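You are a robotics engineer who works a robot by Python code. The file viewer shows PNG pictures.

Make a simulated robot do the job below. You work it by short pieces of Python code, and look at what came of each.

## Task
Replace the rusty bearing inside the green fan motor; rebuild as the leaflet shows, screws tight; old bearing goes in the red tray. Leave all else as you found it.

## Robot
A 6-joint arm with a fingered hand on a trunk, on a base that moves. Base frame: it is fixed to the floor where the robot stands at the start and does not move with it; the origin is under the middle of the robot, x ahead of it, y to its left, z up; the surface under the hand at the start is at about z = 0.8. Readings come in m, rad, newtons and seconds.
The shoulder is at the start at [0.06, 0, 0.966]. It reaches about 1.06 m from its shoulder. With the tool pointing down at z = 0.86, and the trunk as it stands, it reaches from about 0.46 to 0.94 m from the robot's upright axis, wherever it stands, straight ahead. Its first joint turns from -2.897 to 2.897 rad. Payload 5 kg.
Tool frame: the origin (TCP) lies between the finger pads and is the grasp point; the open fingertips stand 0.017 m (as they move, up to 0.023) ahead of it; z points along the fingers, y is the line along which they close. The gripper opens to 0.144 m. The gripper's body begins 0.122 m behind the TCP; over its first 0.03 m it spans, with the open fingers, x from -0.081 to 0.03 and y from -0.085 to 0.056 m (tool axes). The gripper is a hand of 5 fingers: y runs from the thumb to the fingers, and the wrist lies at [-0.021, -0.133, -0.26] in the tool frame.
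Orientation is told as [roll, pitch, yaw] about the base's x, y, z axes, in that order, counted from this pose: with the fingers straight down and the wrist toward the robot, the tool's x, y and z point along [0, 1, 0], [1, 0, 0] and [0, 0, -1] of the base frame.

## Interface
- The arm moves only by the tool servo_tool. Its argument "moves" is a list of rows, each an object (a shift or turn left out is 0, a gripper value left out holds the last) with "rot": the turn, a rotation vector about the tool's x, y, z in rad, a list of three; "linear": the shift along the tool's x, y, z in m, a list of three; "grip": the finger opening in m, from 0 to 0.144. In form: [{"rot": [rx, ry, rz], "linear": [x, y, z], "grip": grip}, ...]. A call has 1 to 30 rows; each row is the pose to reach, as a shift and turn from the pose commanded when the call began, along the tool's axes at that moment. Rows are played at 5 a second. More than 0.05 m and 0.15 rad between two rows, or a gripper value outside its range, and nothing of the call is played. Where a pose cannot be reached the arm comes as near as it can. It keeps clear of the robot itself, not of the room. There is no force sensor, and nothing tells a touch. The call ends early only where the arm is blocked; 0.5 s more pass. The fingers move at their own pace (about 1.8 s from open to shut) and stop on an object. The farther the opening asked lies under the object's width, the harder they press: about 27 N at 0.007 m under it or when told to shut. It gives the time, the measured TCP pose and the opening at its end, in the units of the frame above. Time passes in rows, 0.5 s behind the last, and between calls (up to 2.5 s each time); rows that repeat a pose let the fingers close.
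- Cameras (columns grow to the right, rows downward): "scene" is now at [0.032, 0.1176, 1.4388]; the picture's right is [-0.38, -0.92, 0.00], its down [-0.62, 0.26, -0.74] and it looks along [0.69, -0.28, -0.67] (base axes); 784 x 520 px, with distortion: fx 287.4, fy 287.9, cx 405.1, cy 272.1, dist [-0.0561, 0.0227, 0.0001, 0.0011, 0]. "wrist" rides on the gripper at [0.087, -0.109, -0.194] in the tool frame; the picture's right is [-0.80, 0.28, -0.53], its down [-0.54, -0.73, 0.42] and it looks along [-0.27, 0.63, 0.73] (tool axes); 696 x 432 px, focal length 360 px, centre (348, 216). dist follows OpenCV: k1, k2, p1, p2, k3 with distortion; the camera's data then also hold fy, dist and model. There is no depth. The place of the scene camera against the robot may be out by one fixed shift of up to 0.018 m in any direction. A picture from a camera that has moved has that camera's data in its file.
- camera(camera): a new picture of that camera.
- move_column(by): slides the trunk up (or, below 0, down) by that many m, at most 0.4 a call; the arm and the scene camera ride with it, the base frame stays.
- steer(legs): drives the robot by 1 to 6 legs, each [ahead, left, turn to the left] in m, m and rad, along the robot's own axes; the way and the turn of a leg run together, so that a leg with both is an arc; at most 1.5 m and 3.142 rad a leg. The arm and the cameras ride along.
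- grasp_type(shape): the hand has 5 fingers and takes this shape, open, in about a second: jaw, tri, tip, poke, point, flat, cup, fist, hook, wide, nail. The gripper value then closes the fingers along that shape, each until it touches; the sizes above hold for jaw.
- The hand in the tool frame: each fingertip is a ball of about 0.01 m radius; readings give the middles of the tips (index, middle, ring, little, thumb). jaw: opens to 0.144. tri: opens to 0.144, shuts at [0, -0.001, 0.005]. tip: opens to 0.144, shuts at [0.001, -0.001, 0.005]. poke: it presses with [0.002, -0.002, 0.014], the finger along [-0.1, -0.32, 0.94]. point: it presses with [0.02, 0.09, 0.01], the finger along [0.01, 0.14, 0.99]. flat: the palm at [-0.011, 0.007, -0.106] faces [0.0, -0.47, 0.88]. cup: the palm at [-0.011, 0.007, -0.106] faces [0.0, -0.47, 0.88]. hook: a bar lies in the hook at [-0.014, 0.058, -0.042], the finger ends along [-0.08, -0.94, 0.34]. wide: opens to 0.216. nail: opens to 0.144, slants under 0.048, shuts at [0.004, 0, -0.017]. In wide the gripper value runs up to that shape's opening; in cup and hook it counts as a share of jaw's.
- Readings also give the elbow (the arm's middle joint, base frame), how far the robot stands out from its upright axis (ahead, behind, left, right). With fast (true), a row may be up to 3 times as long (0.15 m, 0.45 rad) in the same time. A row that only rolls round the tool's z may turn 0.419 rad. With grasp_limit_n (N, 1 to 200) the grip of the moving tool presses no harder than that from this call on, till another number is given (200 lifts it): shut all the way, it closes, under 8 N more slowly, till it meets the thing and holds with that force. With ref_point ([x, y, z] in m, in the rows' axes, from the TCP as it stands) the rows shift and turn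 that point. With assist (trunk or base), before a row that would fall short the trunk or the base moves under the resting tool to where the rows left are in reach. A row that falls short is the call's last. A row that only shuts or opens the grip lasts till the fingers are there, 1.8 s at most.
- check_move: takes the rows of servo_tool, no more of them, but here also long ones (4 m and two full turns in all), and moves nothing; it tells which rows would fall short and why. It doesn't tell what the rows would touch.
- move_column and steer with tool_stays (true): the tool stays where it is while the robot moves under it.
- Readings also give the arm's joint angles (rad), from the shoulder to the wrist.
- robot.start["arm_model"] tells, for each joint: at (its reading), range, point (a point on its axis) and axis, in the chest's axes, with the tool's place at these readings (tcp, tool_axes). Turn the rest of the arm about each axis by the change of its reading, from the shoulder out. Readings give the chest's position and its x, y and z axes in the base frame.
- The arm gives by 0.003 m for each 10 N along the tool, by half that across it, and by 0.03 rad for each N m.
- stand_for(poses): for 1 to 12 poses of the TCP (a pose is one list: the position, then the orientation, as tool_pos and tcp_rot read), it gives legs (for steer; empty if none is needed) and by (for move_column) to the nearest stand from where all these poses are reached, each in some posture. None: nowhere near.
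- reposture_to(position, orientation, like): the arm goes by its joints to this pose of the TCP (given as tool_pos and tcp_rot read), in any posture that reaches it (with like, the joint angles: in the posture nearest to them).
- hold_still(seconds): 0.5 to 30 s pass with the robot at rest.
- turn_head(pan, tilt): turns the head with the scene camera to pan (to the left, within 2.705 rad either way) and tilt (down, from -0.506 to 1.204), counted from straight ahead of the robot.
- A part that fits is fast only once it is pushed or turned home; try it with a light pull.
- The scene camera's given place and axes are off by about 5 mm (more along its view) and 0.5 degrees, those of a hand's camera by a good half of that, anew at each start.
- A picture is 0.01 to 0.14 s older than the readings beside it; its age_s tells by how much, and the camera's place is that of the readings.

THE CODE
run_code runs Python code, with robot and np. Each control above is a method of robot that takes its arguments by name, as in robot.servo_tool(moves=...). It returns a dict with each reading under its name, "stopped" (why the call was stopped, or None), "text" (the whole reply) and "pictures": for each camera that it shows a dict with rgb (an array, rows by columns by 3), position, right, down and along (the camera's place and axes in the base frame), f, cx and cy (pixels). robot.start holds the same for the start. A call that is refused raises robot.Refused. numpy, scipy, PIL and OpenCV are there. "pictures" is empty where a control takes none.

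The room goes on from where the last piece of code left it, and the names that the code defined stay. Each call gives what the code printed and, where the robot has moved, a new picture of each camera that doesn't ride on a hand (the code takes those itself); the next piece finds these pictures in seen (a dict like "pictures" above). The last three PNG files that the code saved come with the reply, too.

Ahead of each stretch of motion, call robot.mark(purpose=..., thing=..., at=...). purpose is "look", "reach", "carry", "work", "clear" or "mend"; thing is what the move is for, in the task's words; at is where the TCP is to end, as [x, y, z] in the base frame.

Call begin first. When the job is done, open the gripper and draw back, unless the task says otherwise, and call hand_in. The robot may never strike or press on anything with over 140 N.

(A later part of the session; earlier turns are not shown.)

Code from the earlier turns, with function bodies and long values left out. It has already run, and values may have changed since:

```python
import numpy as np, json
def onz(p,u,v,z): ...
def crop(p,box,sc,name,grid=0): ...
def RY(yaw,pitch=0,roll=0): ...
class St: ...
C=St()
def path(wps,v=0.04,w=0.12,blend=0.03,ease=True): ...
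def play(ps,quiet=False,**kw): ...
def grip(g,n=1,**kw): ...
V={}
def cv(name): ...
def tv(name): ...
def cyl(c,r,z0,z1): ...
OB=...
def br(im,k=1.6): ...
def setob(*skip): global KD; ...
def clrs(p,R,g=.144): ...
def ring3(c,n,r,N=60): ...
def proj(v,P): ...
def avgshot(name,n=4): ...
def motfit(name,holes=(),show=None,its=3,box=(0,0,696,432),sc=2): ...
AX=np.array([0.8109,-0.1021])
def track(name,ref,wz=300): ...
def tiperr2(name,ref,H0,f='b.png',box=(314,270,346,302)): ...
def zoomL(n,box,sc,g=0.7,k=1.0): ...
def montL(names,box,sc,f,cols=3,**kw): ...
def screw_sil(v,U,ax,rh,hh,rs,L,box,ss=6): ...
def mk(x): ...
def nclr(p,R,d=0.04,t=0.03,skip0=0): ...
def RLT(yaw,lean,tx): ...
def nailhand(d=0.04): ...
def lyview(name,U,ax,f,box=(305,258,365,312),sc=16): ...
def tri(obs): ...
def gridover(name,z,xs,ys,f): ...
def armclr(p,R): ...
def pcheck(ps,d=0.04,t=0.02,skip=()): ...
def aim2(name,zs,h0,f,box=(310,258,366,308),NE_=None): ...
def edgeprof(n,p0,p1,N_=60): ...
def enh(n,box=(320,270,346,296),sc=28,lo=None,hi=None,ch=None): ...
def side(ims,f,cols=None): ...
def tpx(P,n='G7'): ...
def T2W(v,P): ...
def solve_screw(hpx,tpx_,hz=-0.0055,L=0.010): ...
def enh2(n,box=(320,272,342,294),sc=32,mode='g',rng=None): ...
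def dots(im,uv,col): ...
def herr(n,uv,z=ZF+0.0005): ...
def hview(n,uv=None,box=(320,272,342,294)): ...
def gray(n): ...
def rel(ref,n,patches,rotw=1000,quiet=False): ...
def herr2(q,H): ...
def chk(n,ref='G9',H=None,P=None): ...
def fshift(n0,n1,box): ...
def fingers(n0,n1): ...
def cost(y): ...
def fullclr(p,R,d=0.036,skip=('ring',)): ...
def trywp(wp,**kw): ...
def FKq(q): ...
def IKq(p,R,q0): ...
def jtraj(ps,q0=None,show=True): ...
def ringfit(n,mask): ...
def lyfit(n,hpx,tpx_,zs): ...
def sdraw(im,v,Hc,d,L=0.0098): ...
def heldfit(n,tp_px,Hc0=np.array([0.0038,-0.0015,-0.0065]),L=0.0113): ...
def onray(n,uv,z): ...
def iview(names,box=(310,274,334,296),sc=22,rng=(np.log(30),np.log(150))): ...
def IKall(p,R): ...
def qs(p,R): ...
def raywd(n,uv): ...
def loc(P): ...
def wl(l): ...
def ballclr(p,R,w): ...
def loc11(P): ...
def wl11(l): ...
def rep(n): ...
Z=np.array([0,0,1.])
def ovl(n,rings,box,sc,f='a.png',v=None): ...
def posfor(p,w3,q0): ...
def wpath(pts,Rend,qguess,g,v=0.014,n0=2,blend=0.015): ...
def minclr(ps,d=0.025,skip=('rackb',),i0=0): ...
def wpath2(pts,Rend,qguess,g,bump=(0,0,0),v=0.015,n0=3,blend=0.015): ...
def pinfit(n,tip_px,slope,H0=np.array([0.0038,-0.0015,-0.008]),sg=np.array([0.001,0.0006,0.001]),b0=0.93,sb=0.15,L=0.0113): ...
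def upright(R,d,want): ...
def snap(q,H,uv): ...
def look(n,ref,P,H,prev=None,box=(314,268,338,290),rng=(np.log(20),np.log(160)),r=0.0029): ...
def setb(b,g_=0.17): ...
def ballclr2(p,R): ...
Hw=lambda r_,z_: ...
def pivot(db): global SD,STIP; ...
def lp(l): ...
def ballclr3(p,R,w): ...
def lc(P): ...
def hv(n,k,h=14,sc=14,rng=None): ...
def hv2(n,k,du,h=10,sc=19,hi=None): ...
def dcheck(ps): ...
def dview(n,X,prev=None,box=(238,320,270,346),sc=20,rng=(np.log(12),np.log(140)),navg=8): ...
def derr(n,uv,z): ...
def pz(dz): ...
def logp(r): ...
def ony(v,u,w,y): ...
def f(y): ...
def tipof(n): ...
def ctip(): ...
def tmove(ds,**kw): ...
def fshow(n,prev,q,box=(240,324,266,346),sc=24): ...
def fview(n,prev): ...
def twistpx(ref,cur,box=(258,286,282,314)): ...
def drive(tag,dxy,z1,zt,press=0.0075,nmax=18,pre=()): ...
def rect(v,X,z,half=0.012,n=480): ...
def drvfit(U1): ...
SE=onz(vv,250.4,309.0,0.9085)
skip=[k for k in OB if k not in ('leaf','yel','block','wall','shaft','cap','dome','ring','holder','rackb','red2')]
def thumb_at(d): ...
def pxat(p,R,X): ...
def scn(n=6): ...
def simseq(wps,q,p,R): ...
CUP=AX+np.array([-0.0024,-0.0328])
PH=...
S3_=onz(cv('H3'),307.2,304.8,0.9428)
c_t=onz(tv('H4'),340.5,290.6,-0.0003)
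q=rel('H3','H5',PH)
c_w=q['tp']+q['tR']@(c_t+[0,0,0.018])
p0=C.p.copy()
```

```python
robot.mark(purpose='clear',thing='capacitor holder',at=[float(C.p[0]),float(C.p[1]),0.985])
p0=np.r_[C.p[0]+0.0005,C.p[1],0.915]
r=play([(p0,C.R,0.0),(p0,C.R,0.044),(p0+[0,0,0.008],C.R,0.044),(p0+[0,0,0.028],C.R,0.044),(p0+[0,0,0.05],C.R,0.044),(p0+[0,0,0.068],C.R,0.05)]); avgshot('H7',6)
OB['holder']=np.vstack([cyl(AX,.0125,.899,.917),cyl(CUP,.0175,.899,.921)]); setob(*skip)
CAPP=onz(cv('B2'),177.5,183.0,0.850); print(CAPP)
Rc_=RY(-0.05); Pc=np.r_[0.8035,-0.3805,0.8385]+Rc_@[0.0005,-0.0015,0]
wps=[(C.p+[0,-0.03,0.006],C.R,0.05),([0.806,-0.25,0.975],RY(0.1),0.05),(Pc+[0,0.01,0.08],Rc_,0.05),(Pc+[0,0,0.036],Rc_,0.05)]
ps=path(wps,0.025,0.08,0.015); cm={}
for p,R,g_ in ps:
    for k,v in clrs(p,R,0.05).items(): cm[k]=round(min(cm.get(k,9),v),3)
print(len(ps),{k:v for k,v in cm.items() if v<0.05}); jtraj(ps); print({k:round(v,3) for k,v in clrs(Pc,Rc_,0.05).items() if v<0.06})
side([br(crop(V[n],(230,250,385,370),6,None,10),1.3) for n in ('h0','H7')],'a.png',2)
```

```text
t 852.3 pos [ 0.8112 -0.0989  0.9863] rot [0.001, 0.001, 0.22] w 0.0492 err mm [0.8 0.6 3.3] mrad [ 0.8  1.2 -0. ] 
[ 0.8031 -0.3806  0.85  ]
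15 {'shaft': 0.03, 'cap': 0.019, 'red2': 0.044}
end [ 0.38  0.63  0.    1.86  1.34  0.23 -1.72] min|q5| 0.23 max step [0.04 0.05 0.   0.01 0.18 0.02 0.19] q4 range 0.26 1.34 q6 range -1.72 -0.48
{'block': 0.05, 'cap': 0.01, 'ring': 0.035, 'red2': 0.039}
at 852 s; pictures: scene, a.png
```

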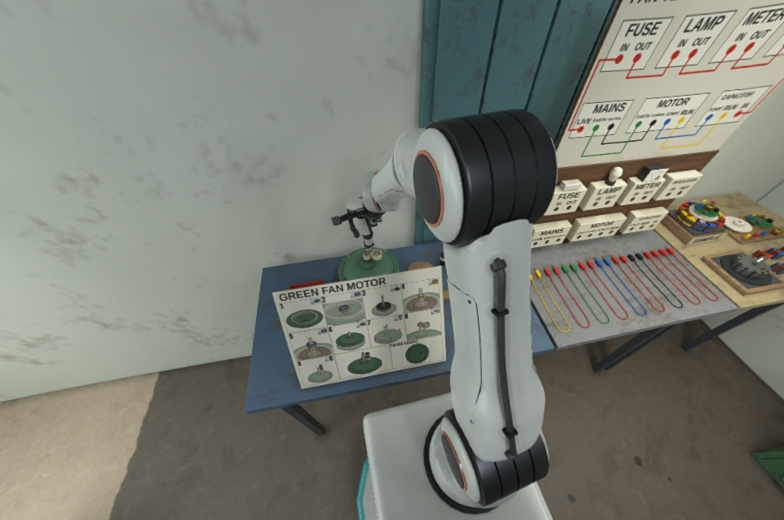

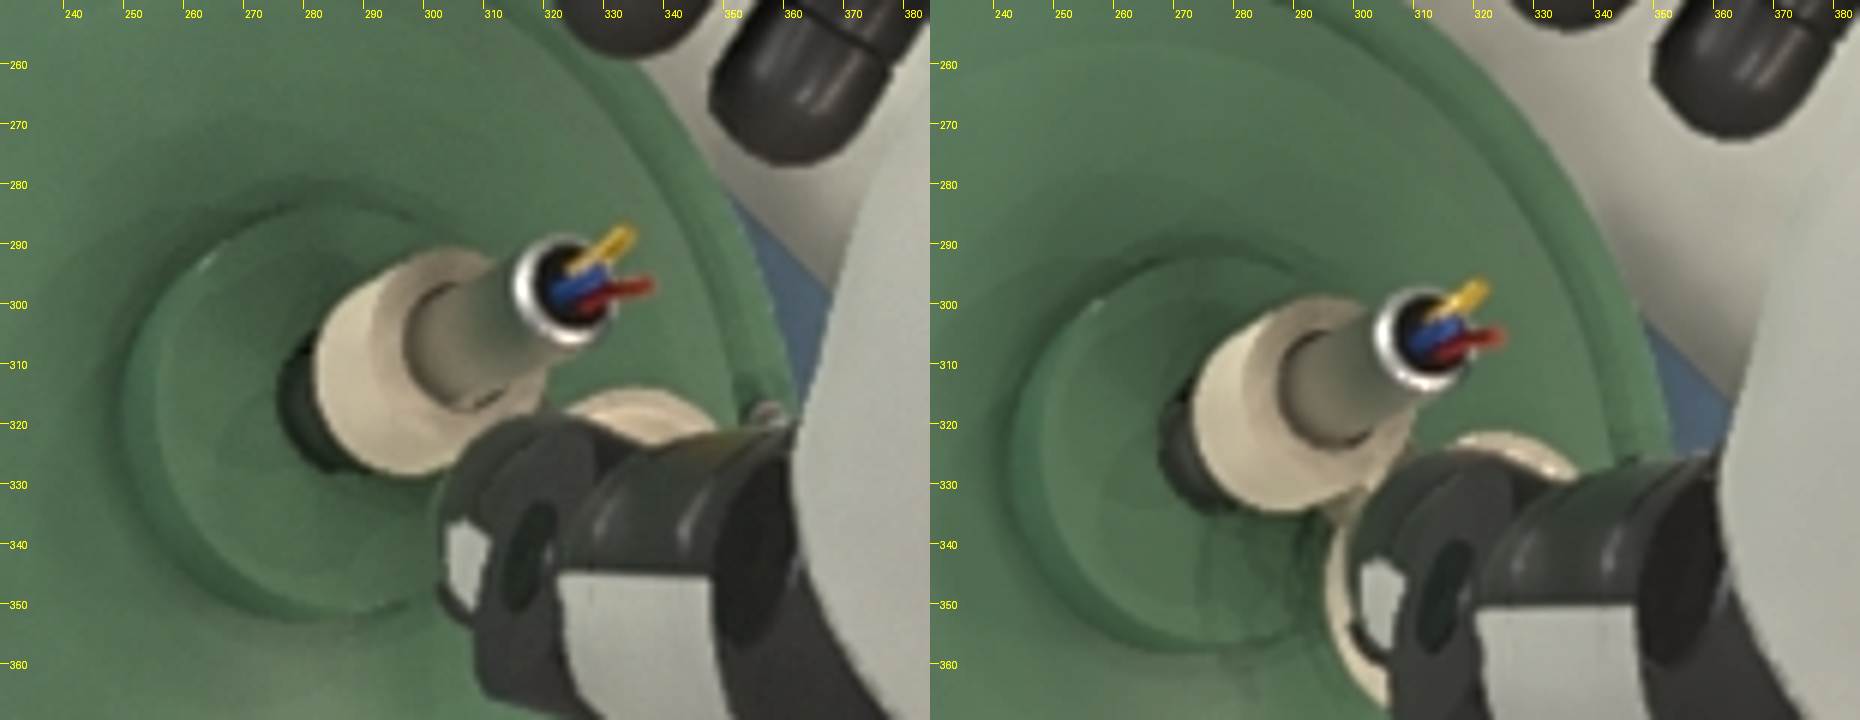

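```python
robot.mark(purpose='reach',thing='capacitor',at=[float(v) for v in Pc])
i=int(np.argmin([abs(p[1]+0.165) for p,R,g in ps]))
r=play(ps[:i+1]); avgshot('H8',8); r=play(ps[i+1:]); avgshot('K0',6)
vv=cv('H8'); box=(180,230,330,350); im=br(crop(V['H8'],box,9,None,10),1.3); im.info['box']=box; im.info['sc']=9
x8=motfit('H8'); cupp=x8[:2]+[-0.0024,-0.0328]
dots(im,proj(vv,ring3(np.r_[cupp,0.917],Z,0.0178,50)),(255,0,0)); dots(im,proj(vv,ring3(np.r_[x8[:2],0.917],Z,0.0125,40)),(0,0,255)); im.save('a.png')
vv=cv('K0'); box=(260,250,380,350); im=br(crop(V['K0'],box,9,None,10),1.6); im.info['box']=box; im.info['sc']=9
dots(im,proj(vv,ring3(CAPP,Z,0.014,40)),(255,0,0)); im.save('b.png')
```

```text
t 853.2 pos [ 0.8119 -0.1589  0.9889] rot [0.006, 0.001, 0.196] w 0.0491 err mm [ 2.5 -1.3  3.2] mrad [5.7 2.1 4. ] 
t 856.2 pos [ 0.8027 -0.3816  0.8758] rot [-0.004, 0.001, -0.047] w 0.0491 err mm [ 0.7 -1.7  1.3] mrad [-3.9  1.2  3. ] 
H8 motor [ 0.811  -0.1015  0.8813 -0.8312] rms 0.38 [177, 109, 64] hole res []
at 856 s; pictures: scene, a.png, b.png
```

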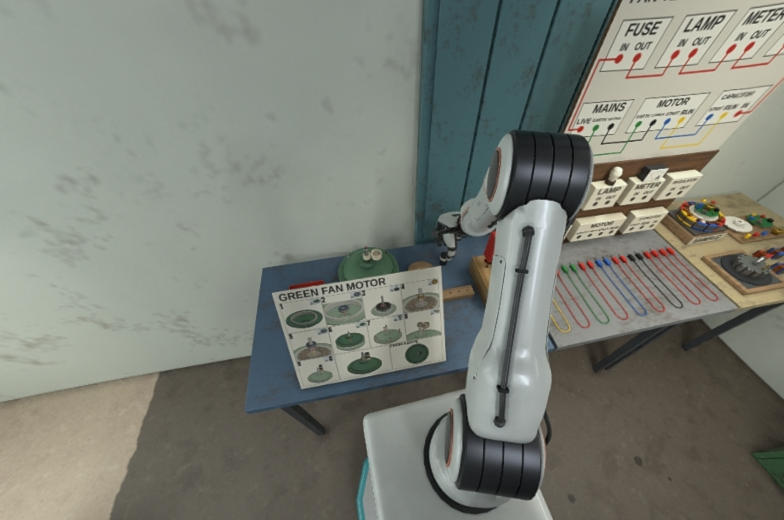

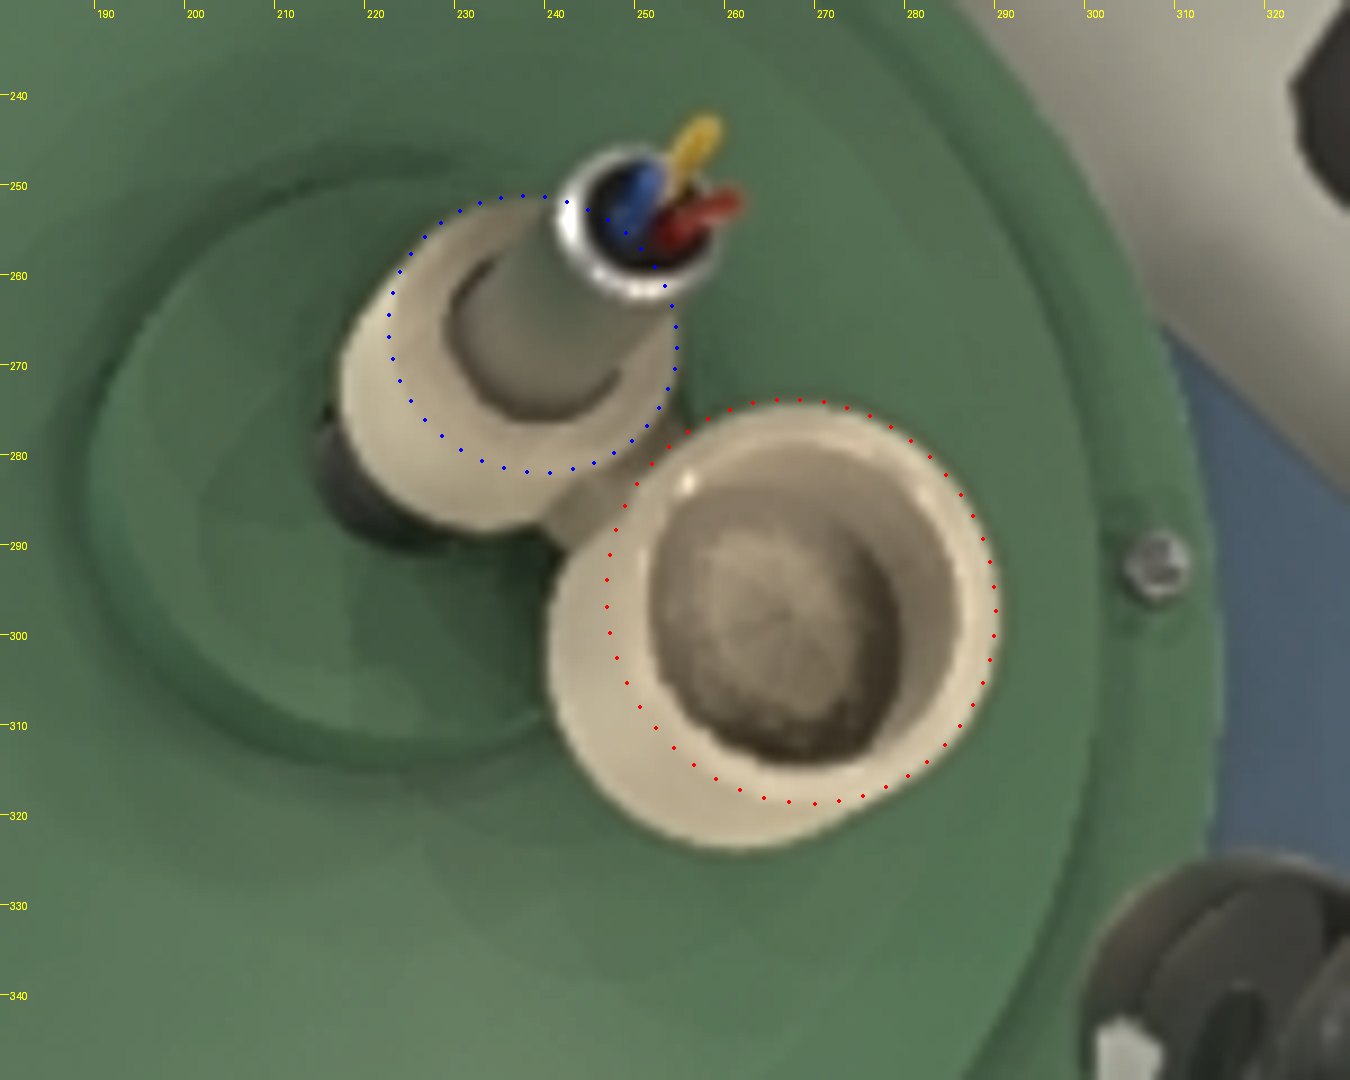

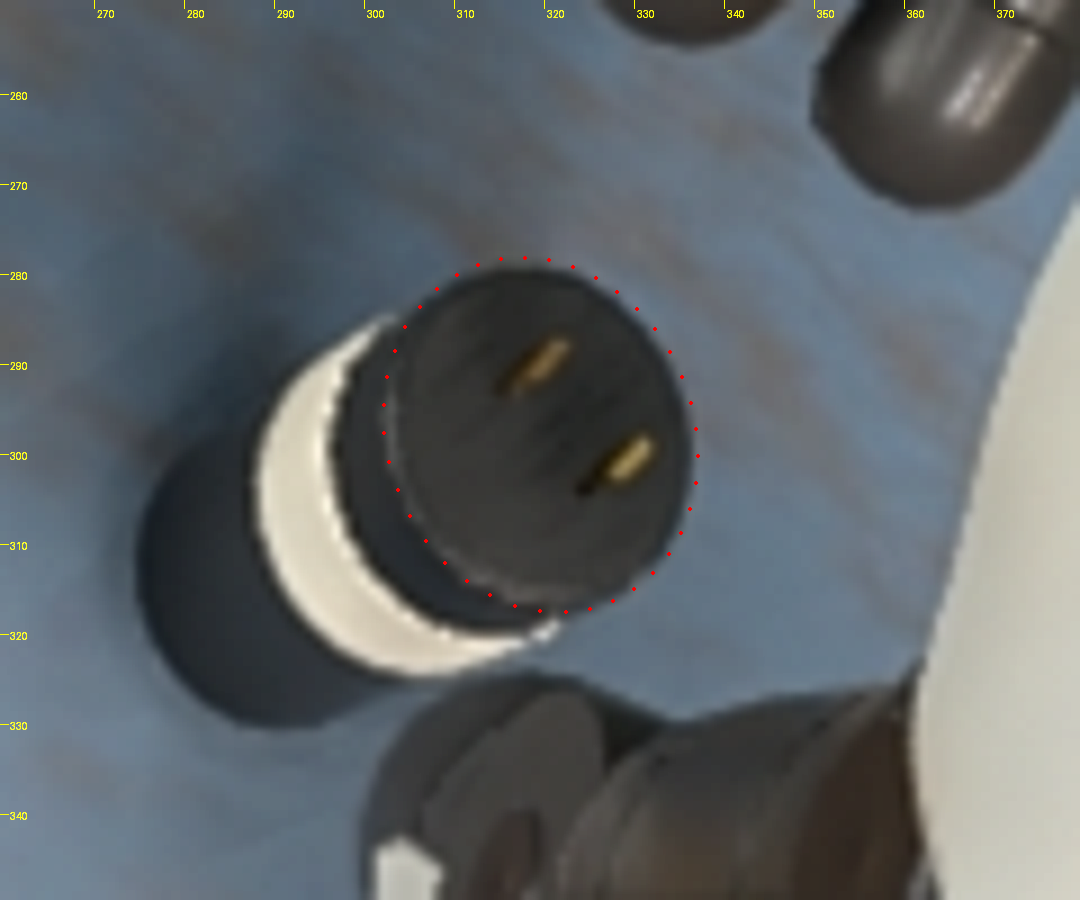

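```python
CUP8=np.r_[onz(cv('H8'),268.7,296.4,0.917)]; print(CUP8)
d=np.r_[CAPP[:2]-cv('K0')['tp'][:2],0]+Rc_@[0.0003,-0.001,0]; print(d); Pc=np.r_[C.p[:2]+d[:2],0.8385]
r=play(path([(Pc+[0,0,0.018],Rc_,0.05),(Pc,Rc_,0.05)],0.012,0.1,0.004))
r=grip(0.0,grasp_limit_n=15); print(r['fingertips'])
Rk_=RY(0.15)
robot.mark(purpose='carry',thing='capacitor into the holder cup',at=[float(CUP8[0]),float(CUP8[1]),0.944])
r=play([(Pc+[0,0,z],Rc_,0.0) for z in (0.004,0.012,0.024)]); avgshot('K1',6)
side([br(crop(V[n],(280,245,385,345),8.5,None,10),1.7) for n in ('c3','K1')],'a.png',2)
```

```text
[ 0.8079 -0.1343  0.917 ]
[-0.0002  0.0011  0.    ]
t 858.2 pos [ 0.8028 -0.3776  0.8408] rot [-0.004, 0.001, -0.047] w 0.0491 err mm [0.9 1.2 2.3] mrad [-3.9  1.2  3. ] 
t 859.7 pos [ 0.8028 -0.3777  0.841 ] rot [-0.004, 0.001, -0.047] w 0.0189 err mm [0.9 1.1 2.5] mrad [-3.9  1.2  3. ] 
[[0.0124, 0.0173, 0.006], [-0.0122, 0.0214, 0.0054], [-0.0356, -0.0095, -0.0773], [-0.0515, -0.0117, -0.0873], [-0.0005, -0.0243, 0.0053]]
t 860.8 pos [ 0.8033 -0.3806  0.8652] rot [-0.004, 0.001, -0.049] w 0.0189 err mm [ 1.4 -1.8  2.7] mrad [-3.9  1.2  1. ]
at 861 s; pictures: scene, a.png
```

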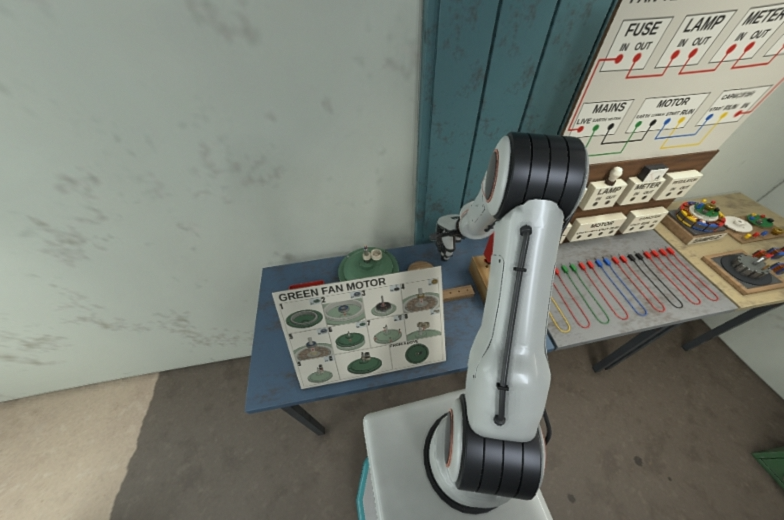

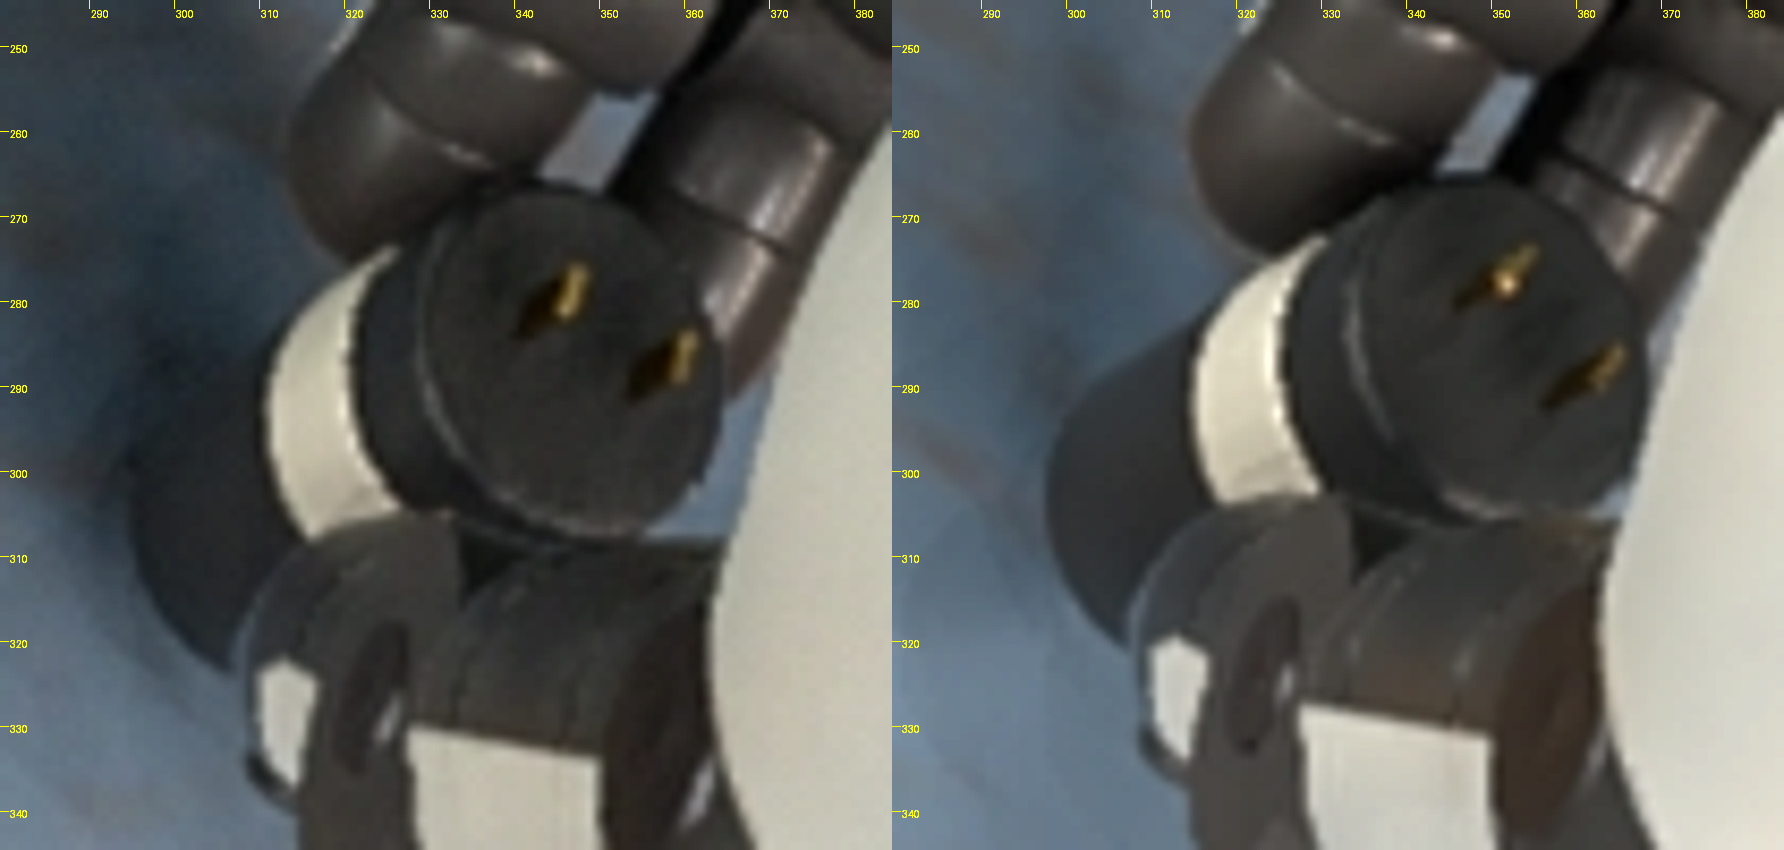

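```python
ct=onz(tv('K1'),350.7,285.5,-0.009); print('axis in tool',ct.round(4)); cb=np.r_[ct[:2],0.0417]
Rk_=RY(0.1); Pk_=CUP8+[0,0,0.007]-Rk_@cb-[0.0012,-0.0003,0.0022]; print(Pk_)
wps=[(C.p+[0,0.01,0.04],Rc_,0.0),([0.806,-0.215,0.975],Rk_,0.0),(Pk_+[0,-0.006,0.013],Rk_,0.0),(Pk_,Rk_,0.0)]
ps=path(wps,0.022,0.08,0.012); cm={}
for p,R,g_ in ps:
    for k,v in clrs(p,R,0.025).items(): cm[k]=round(min(cm.get(k,9),v),3)
print(len(ps),{k:v for k,v in cm.items() if v<0.05}); jtraj(ps)
r=play(ps); avgshot('K2',8)
PK=[(200,250,0.880,12),(205,290,0.880,10),(170,290,0.865,14),(251,254,0.943,9),(228,275,0.912,10),(120,260,0.8395,14),(262,295,0.917,0)][:6]
def kview(n):
    q=rel('H8',n,PK); cw=q['tp']+q['tR']@cb; print('cup - capacitor bottom mm',((CUP8-cw)*1000).round(1))
    box=(235,235,385,350); ims=[]
    for j in range(2):
        im=br(crop(V[n],box,6.3,None,10),1.5); im.info['box']=box; im.info['sc']=6.3; ims.append(im)
    dots(im,proj(q,ring3(CUP8,Z,0.0178,50)),(255,0,0)); dots(im,proj(q,ring3(cw,Z,0.0137,40)),(0,255,255)); dots(im,proj(q,ring3(q['tp']+q['tR']@ct,Z,0.0137,40)),(0,255,255)); side(ims,'a.png',2); return CUP8-cw
dk=kview('K2')
```

```text
axis in tool [-0.0026  0.0013 -0.009 ]
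[ 0.8051 -0.1316  0.9635]
15 {'shaft': 0.015, 'cap': 0.011, 'holder': 0.031, 'red2': 0.046}
end [-0.07  0.4   0.    1.95  0.07  0.17 -0.18] min|q5| 0.17 max step [0.04 0.05 0.   0.02 0.17 0.02 0.18] q4 range 0.07 1.4 q6 range -1.78 -0.18
t 864.9 pos [ 0.8047 -0.1319  0.9653] rot [0.002, -0.001, 0.099] w 0.0194 err mm [-0.4 -0.3  1.8] mrad [ 2.1 -0.8 -1. ] 
K2 corr mm [ 0.36 -0.74  1.29] mrad [-5.4  5.8  4. ] patch res [0.53, 0.39, 0.76, 0.62, 0.53, 0.35]
cup - capacitor bottom mm [ 2.4  0.  -7.1]
at 865 s; pictures: scene, a.png
```

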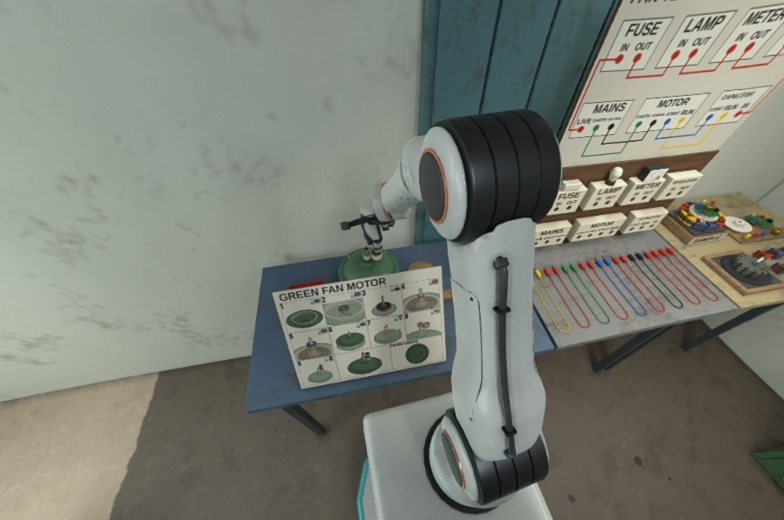

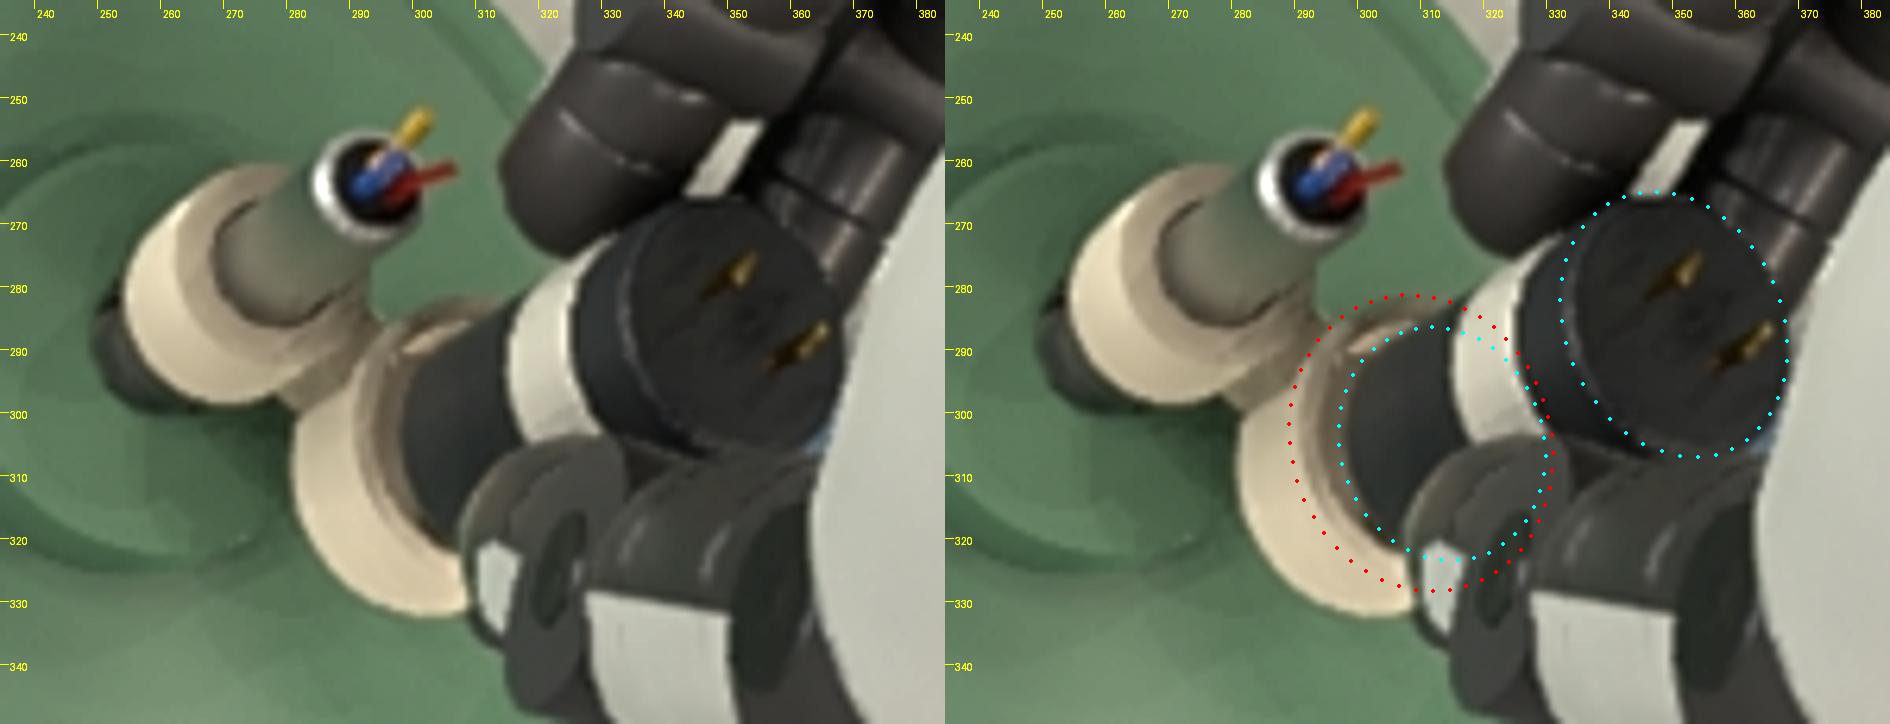

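```python
p0=C.p.copy(); r=play([(p0+np.array(d)/1000,C.R,0.0) for d in [(2.1,0.3,-2),(2.1,0.3,-5),(2.1,0.3,-8),(2.1,0.3,-11)]]); avgshot('K3',6); dk=kview('K3')
```

```text
t 866.0 pos [ 0.8063 -0.1318  0.9558] rot [0.004, -0.001, 0.099] w 0.0194 err mm [-0.9 -0.5  3.3] mrad [ 4.1 -0.6 -1. ] 
K3 corr mm [ 0.78 -0.92  1.29] mrad [-5.8  5.9  3.6] patch res [0.55, 0.33, 0.83, 0.61, 0.56, 0.29]
cup - capacitor bottom mm [-1.   0.9  3.2]
at 866 s; pictures: scene, a.png
```

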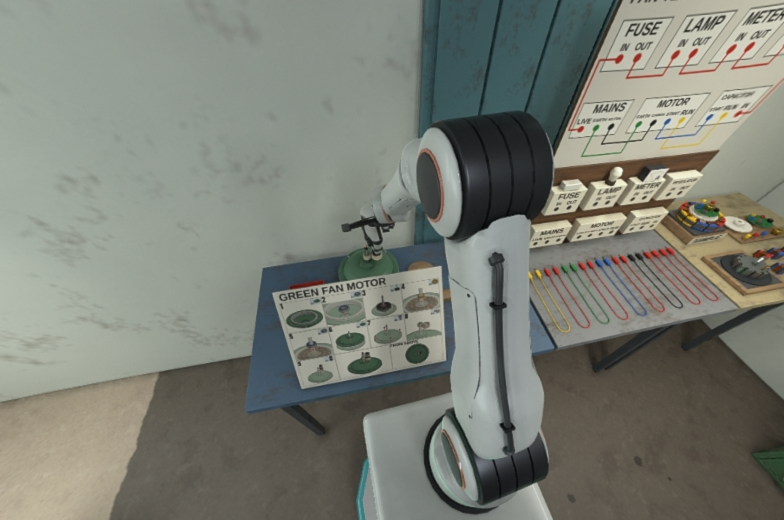

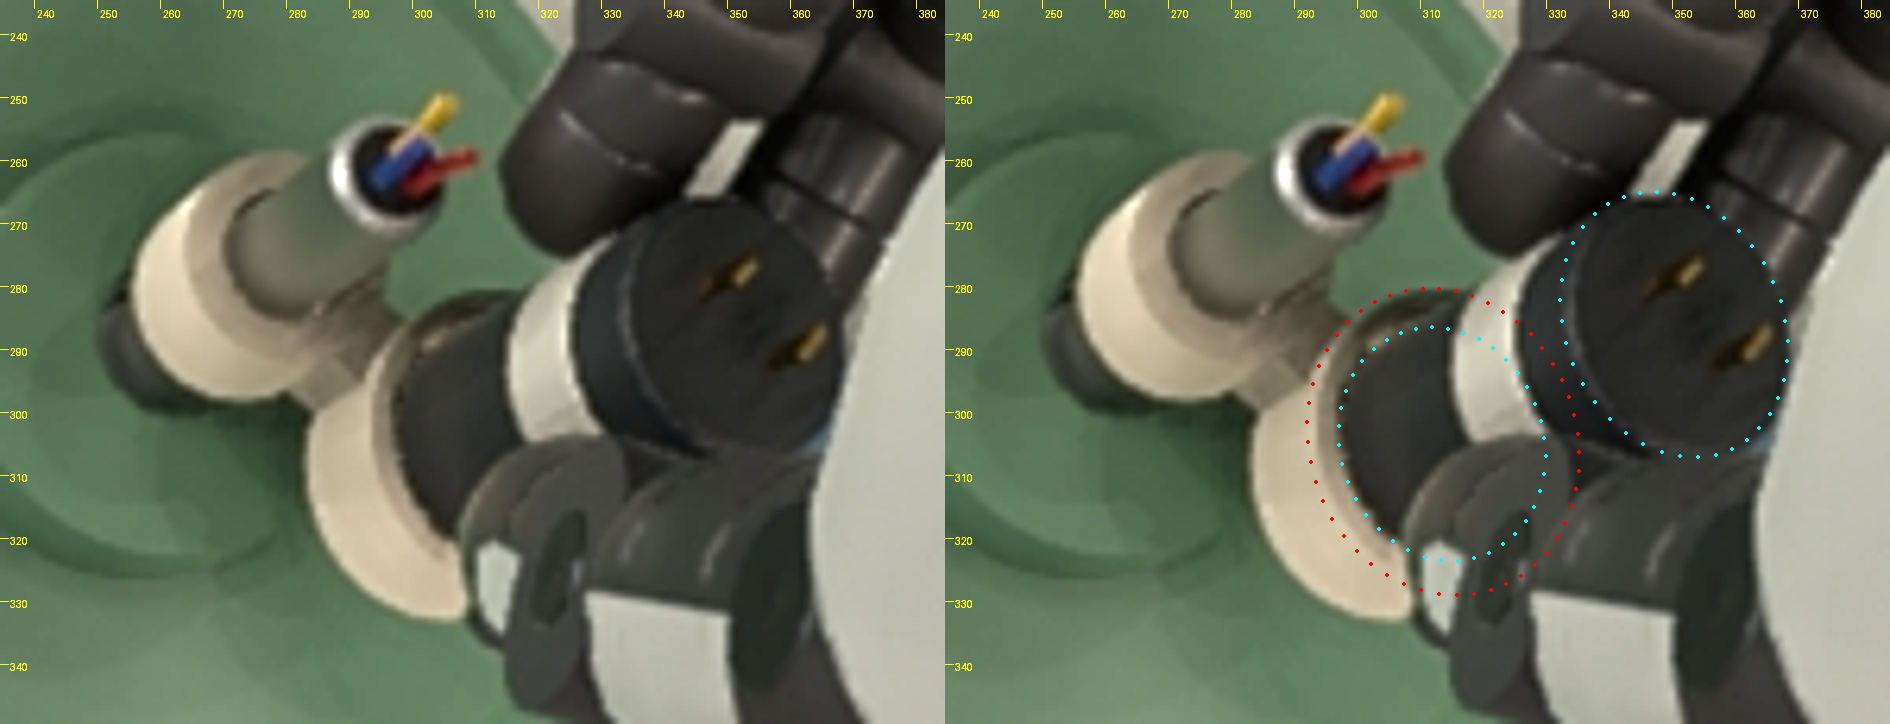

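```python
p0=C.p+[-0.0006,0.0006,0]; r=play([(np.r_[p0[:2],z],C.R,0.0) for z in (0.950,0.947,0.944,0.9425,0.941)]); avgshot('K4',6); dk=kview('K4')
side([br(crop(V[n],(235,235,385,350),6.3,None,10),1.5) for n in ('c1','K4')],'b.png',2)
```

```text
t 867.5 pos [ 0.8079 -0.1313  0.9445] rot [0.004, 0.001, 0.099] w 0.0203 err mm [ 1.3 -0.6  3.5] mrad [ 3.9  1.4 -1. ] 
K4 corr mm [ 0.34 -0.25  0.52] mrad [-5.8  6.8  3.6] patch res [0.58, 0.42, 0.86, 0.61, 0.66, 0.29]
cup - capacitor bottom mm [-1.4  0.3 14.3]
at 867 s; pictures: scene, a.png, b.png
```

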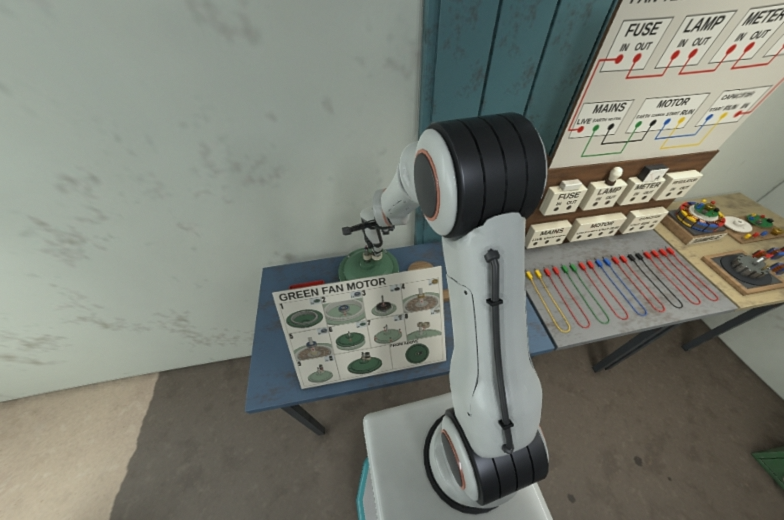

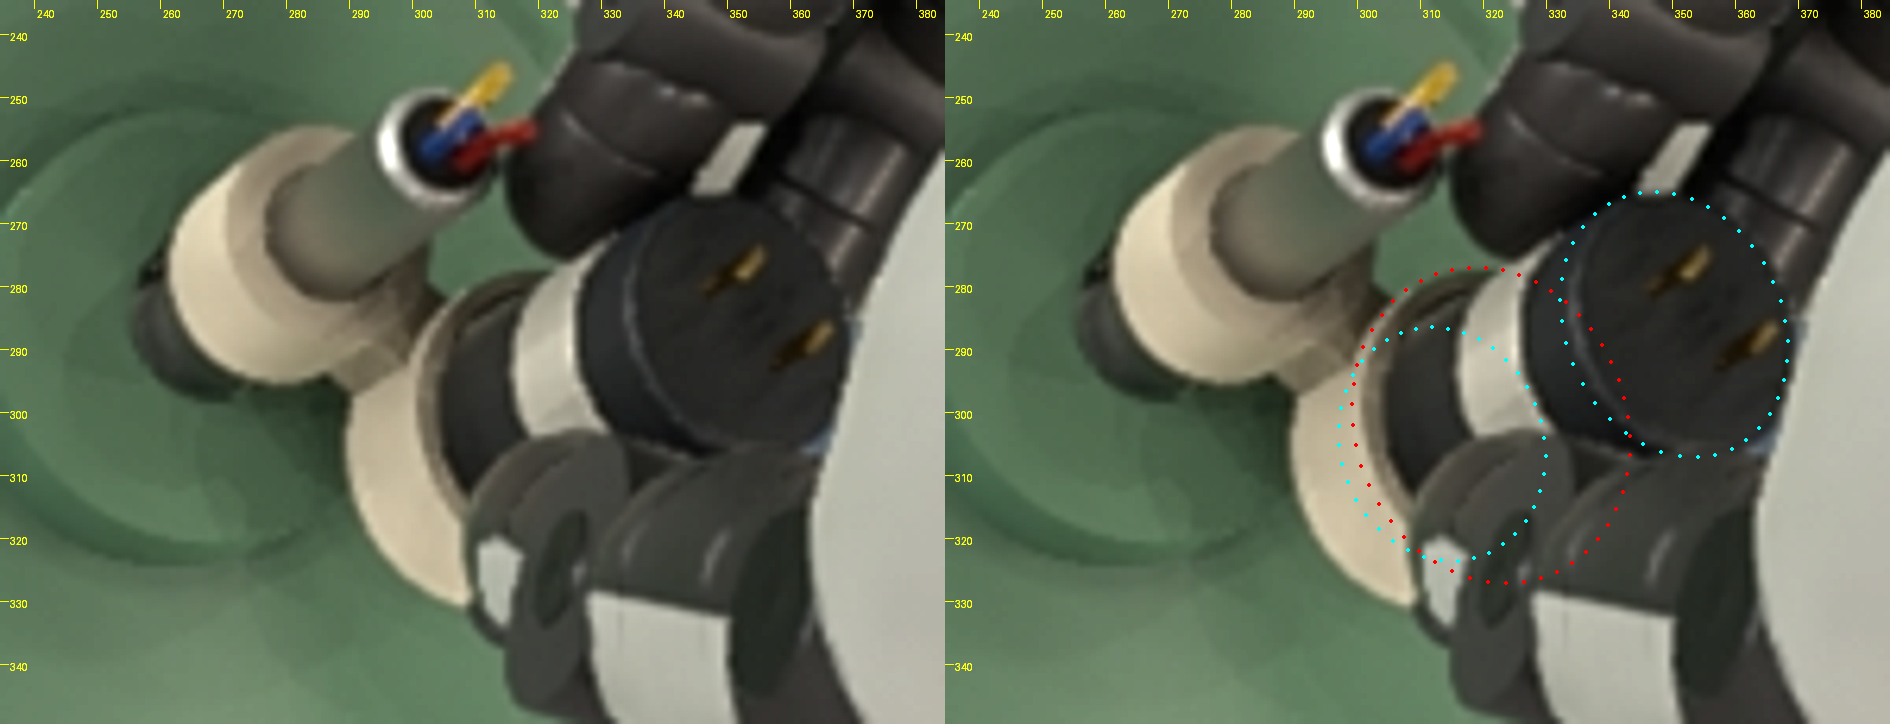

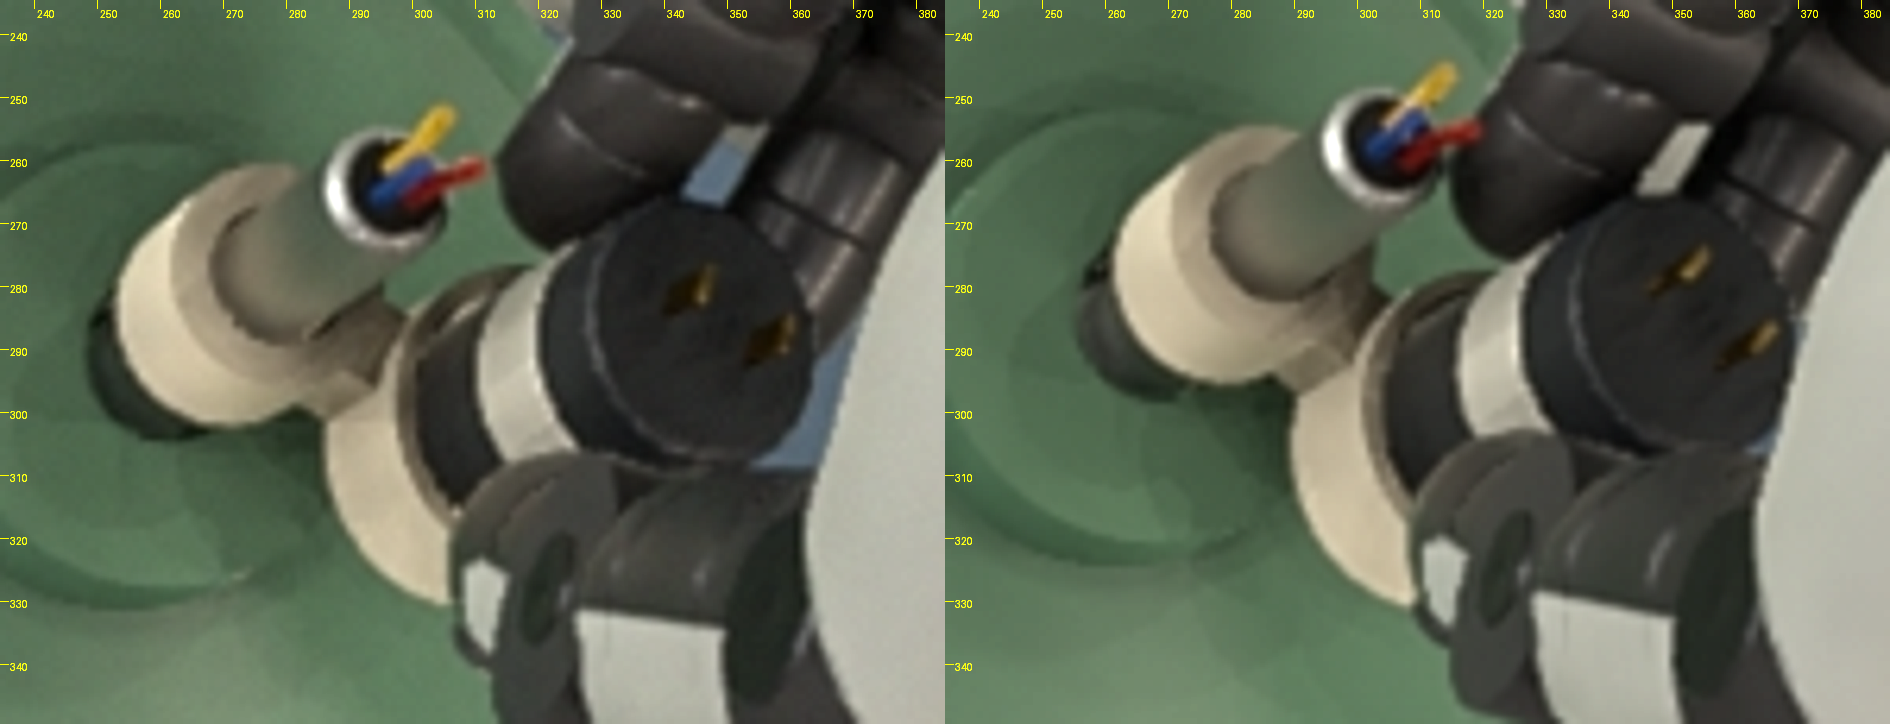

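```python
robot.mark(purpose='work',thing='capacitor: seat it in the cup',at=[float(C.p[0]-0.001),float(C.p[1]),0.943])
p0=C.p+[-0.001,0,0]; r=play([(np.r_[p0[:2],z],C.R,0.0) for z in (0.9395,0.9383)]); avgshot('K5',6)
side([br(crop(V[n],(275,255,375,340),6.3,None,10),1.5) for n in ('c1','K4','K5')],'b.png',3)
```

```text
t 868.1 pos [ 0.808  -0.1322  0.9429] rot [0.004, -0.001, 0.099] w 0.0202 err mm [ 2.4 -1.5  4.6] mrad [ 4.1 -0.6 -1. ]
at 868 s; pictures: scene, b.png
```

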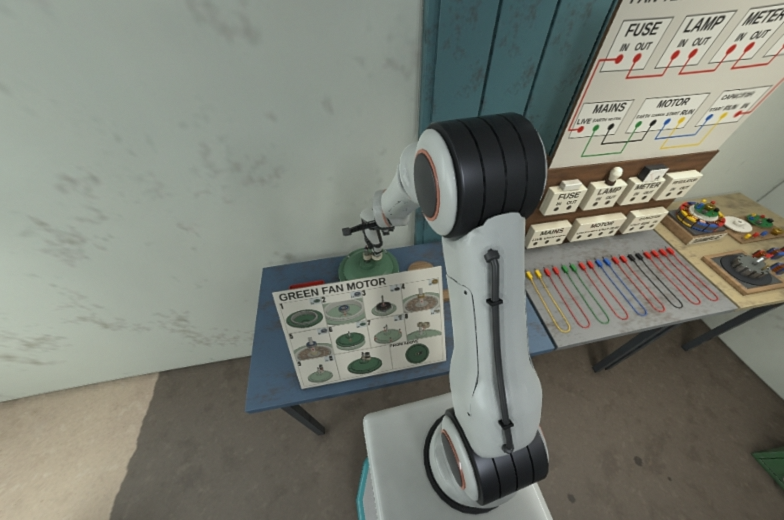

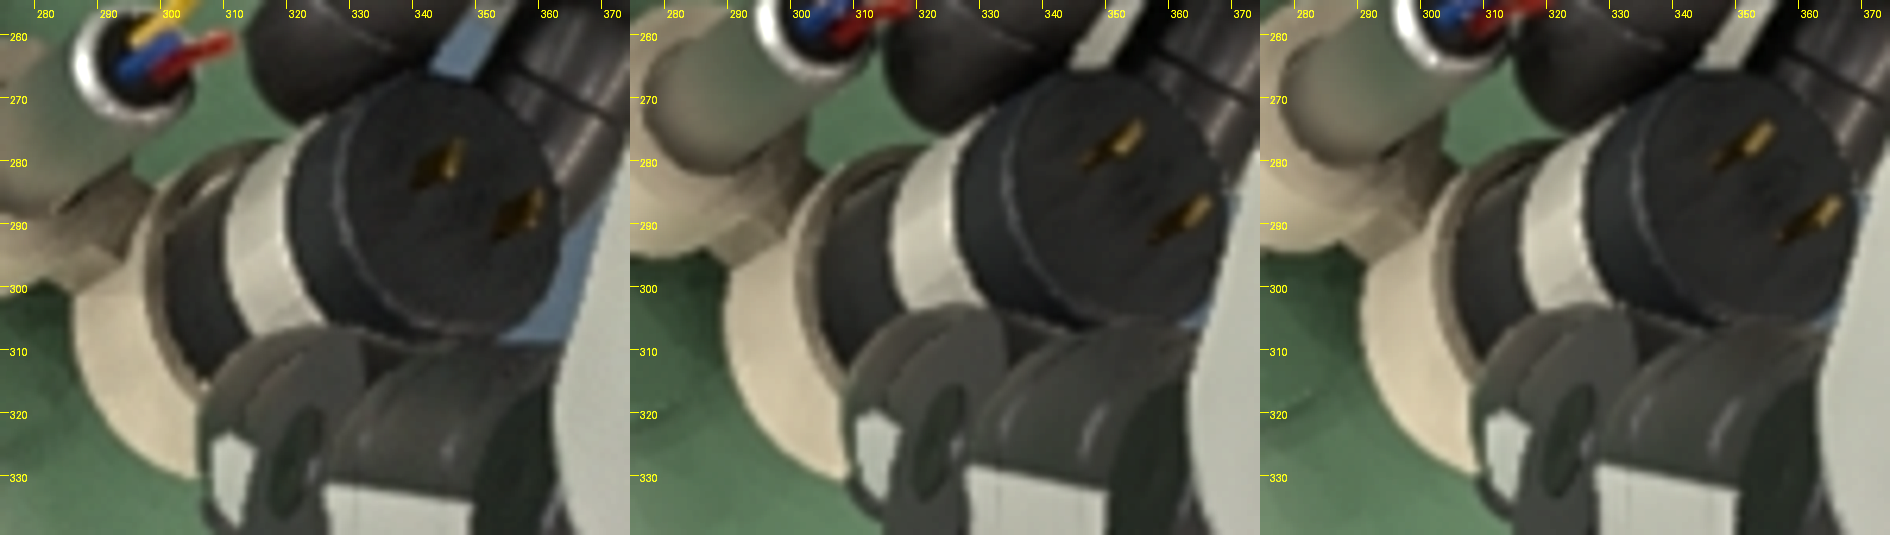

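```python
robot.mark(purpose='clear',thing='capacitor',at=[float(C.p[0]),float(C.p[1]),1.01])
p0=np.r_[C.p[0]+0.0005,C.p[1]-0.001,0.9412]
r=play([(p0,C.R,0.0),(p0,C.R,0.048),(p0+[0,0,0.008],C.R,0.048),(p0+[0,-0.001,0.026],C.R,0.048),(p0+[0,-0.002,0.05],C.R,0.048),(p0+[-0.002,-0.012,0.08],C.R,0.06),(p0+[-0.008,-0.035,0.11],C.R,0.075)]); avgshot('E0',8)
br(crop(V['E0'],(110,170,370,410),6,None,20),1.4).save('a.png')
for p in [(0.70,-0.42,1.15),(0.68,-0.45,1.15),(0.66,-0.45,1.16),(0.66,-0.40,1.16),(0.64,-0.45,1.16)]:
    print(p,[pxat(np.array(p),RY(a),[SE+[0,-0.006,0],SE+[0,-0.06,0],np.r_[AX,0.9]]).round().tolist() for a in (0.1,-0.2)])
```

```text
t 871.0 pos [ 0.7993 -0.169   1.0547] rot [0.006, -0.003, 0.099] w 0.0715 err mm [ 1.2 -2.3  3.5] mrad [ 6.3 -2.4 -1. ] 
(0.7, -0.42, 1.15) [[[266.0, 371.0], [302.0, 394.0], [59.0, 118.0]], [[271.0, 358.0], [310.0, 368.0], [-47.0, 155.0]]]
(0.68, -0.45, 1.15) [[[254.0, 342.0], [290.0, 366.0], [50.0, 93.0]], [[252.0, 335.0], [292.0, 346.0], [-70.0, 126.0]]]
(0.66, -0.45, 1.16) [[[260.0, 329.0], [294.0, 352.0], [65.0, 91.0]], [[253.0, 320.0], [292.0, 331.0], [-52.0, 119.0]]]
(0.66, -0.4, 1.16) [[[292.0, 350.0], [324.0, 372.0], [101.0, 118.0]], [[289.0, 331.0], [325.0, 341.0], [6.0, 141.0]]]
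(0.64, -0.45, 1.16) [[[268.0, 315.0], [301.0, 338.0], [79.0, 84.0]], [[258.0, 305.0], [295.0, 316.0], [-38.0, 107.0]]]
at 871 s; pictures: scene, a.png
```

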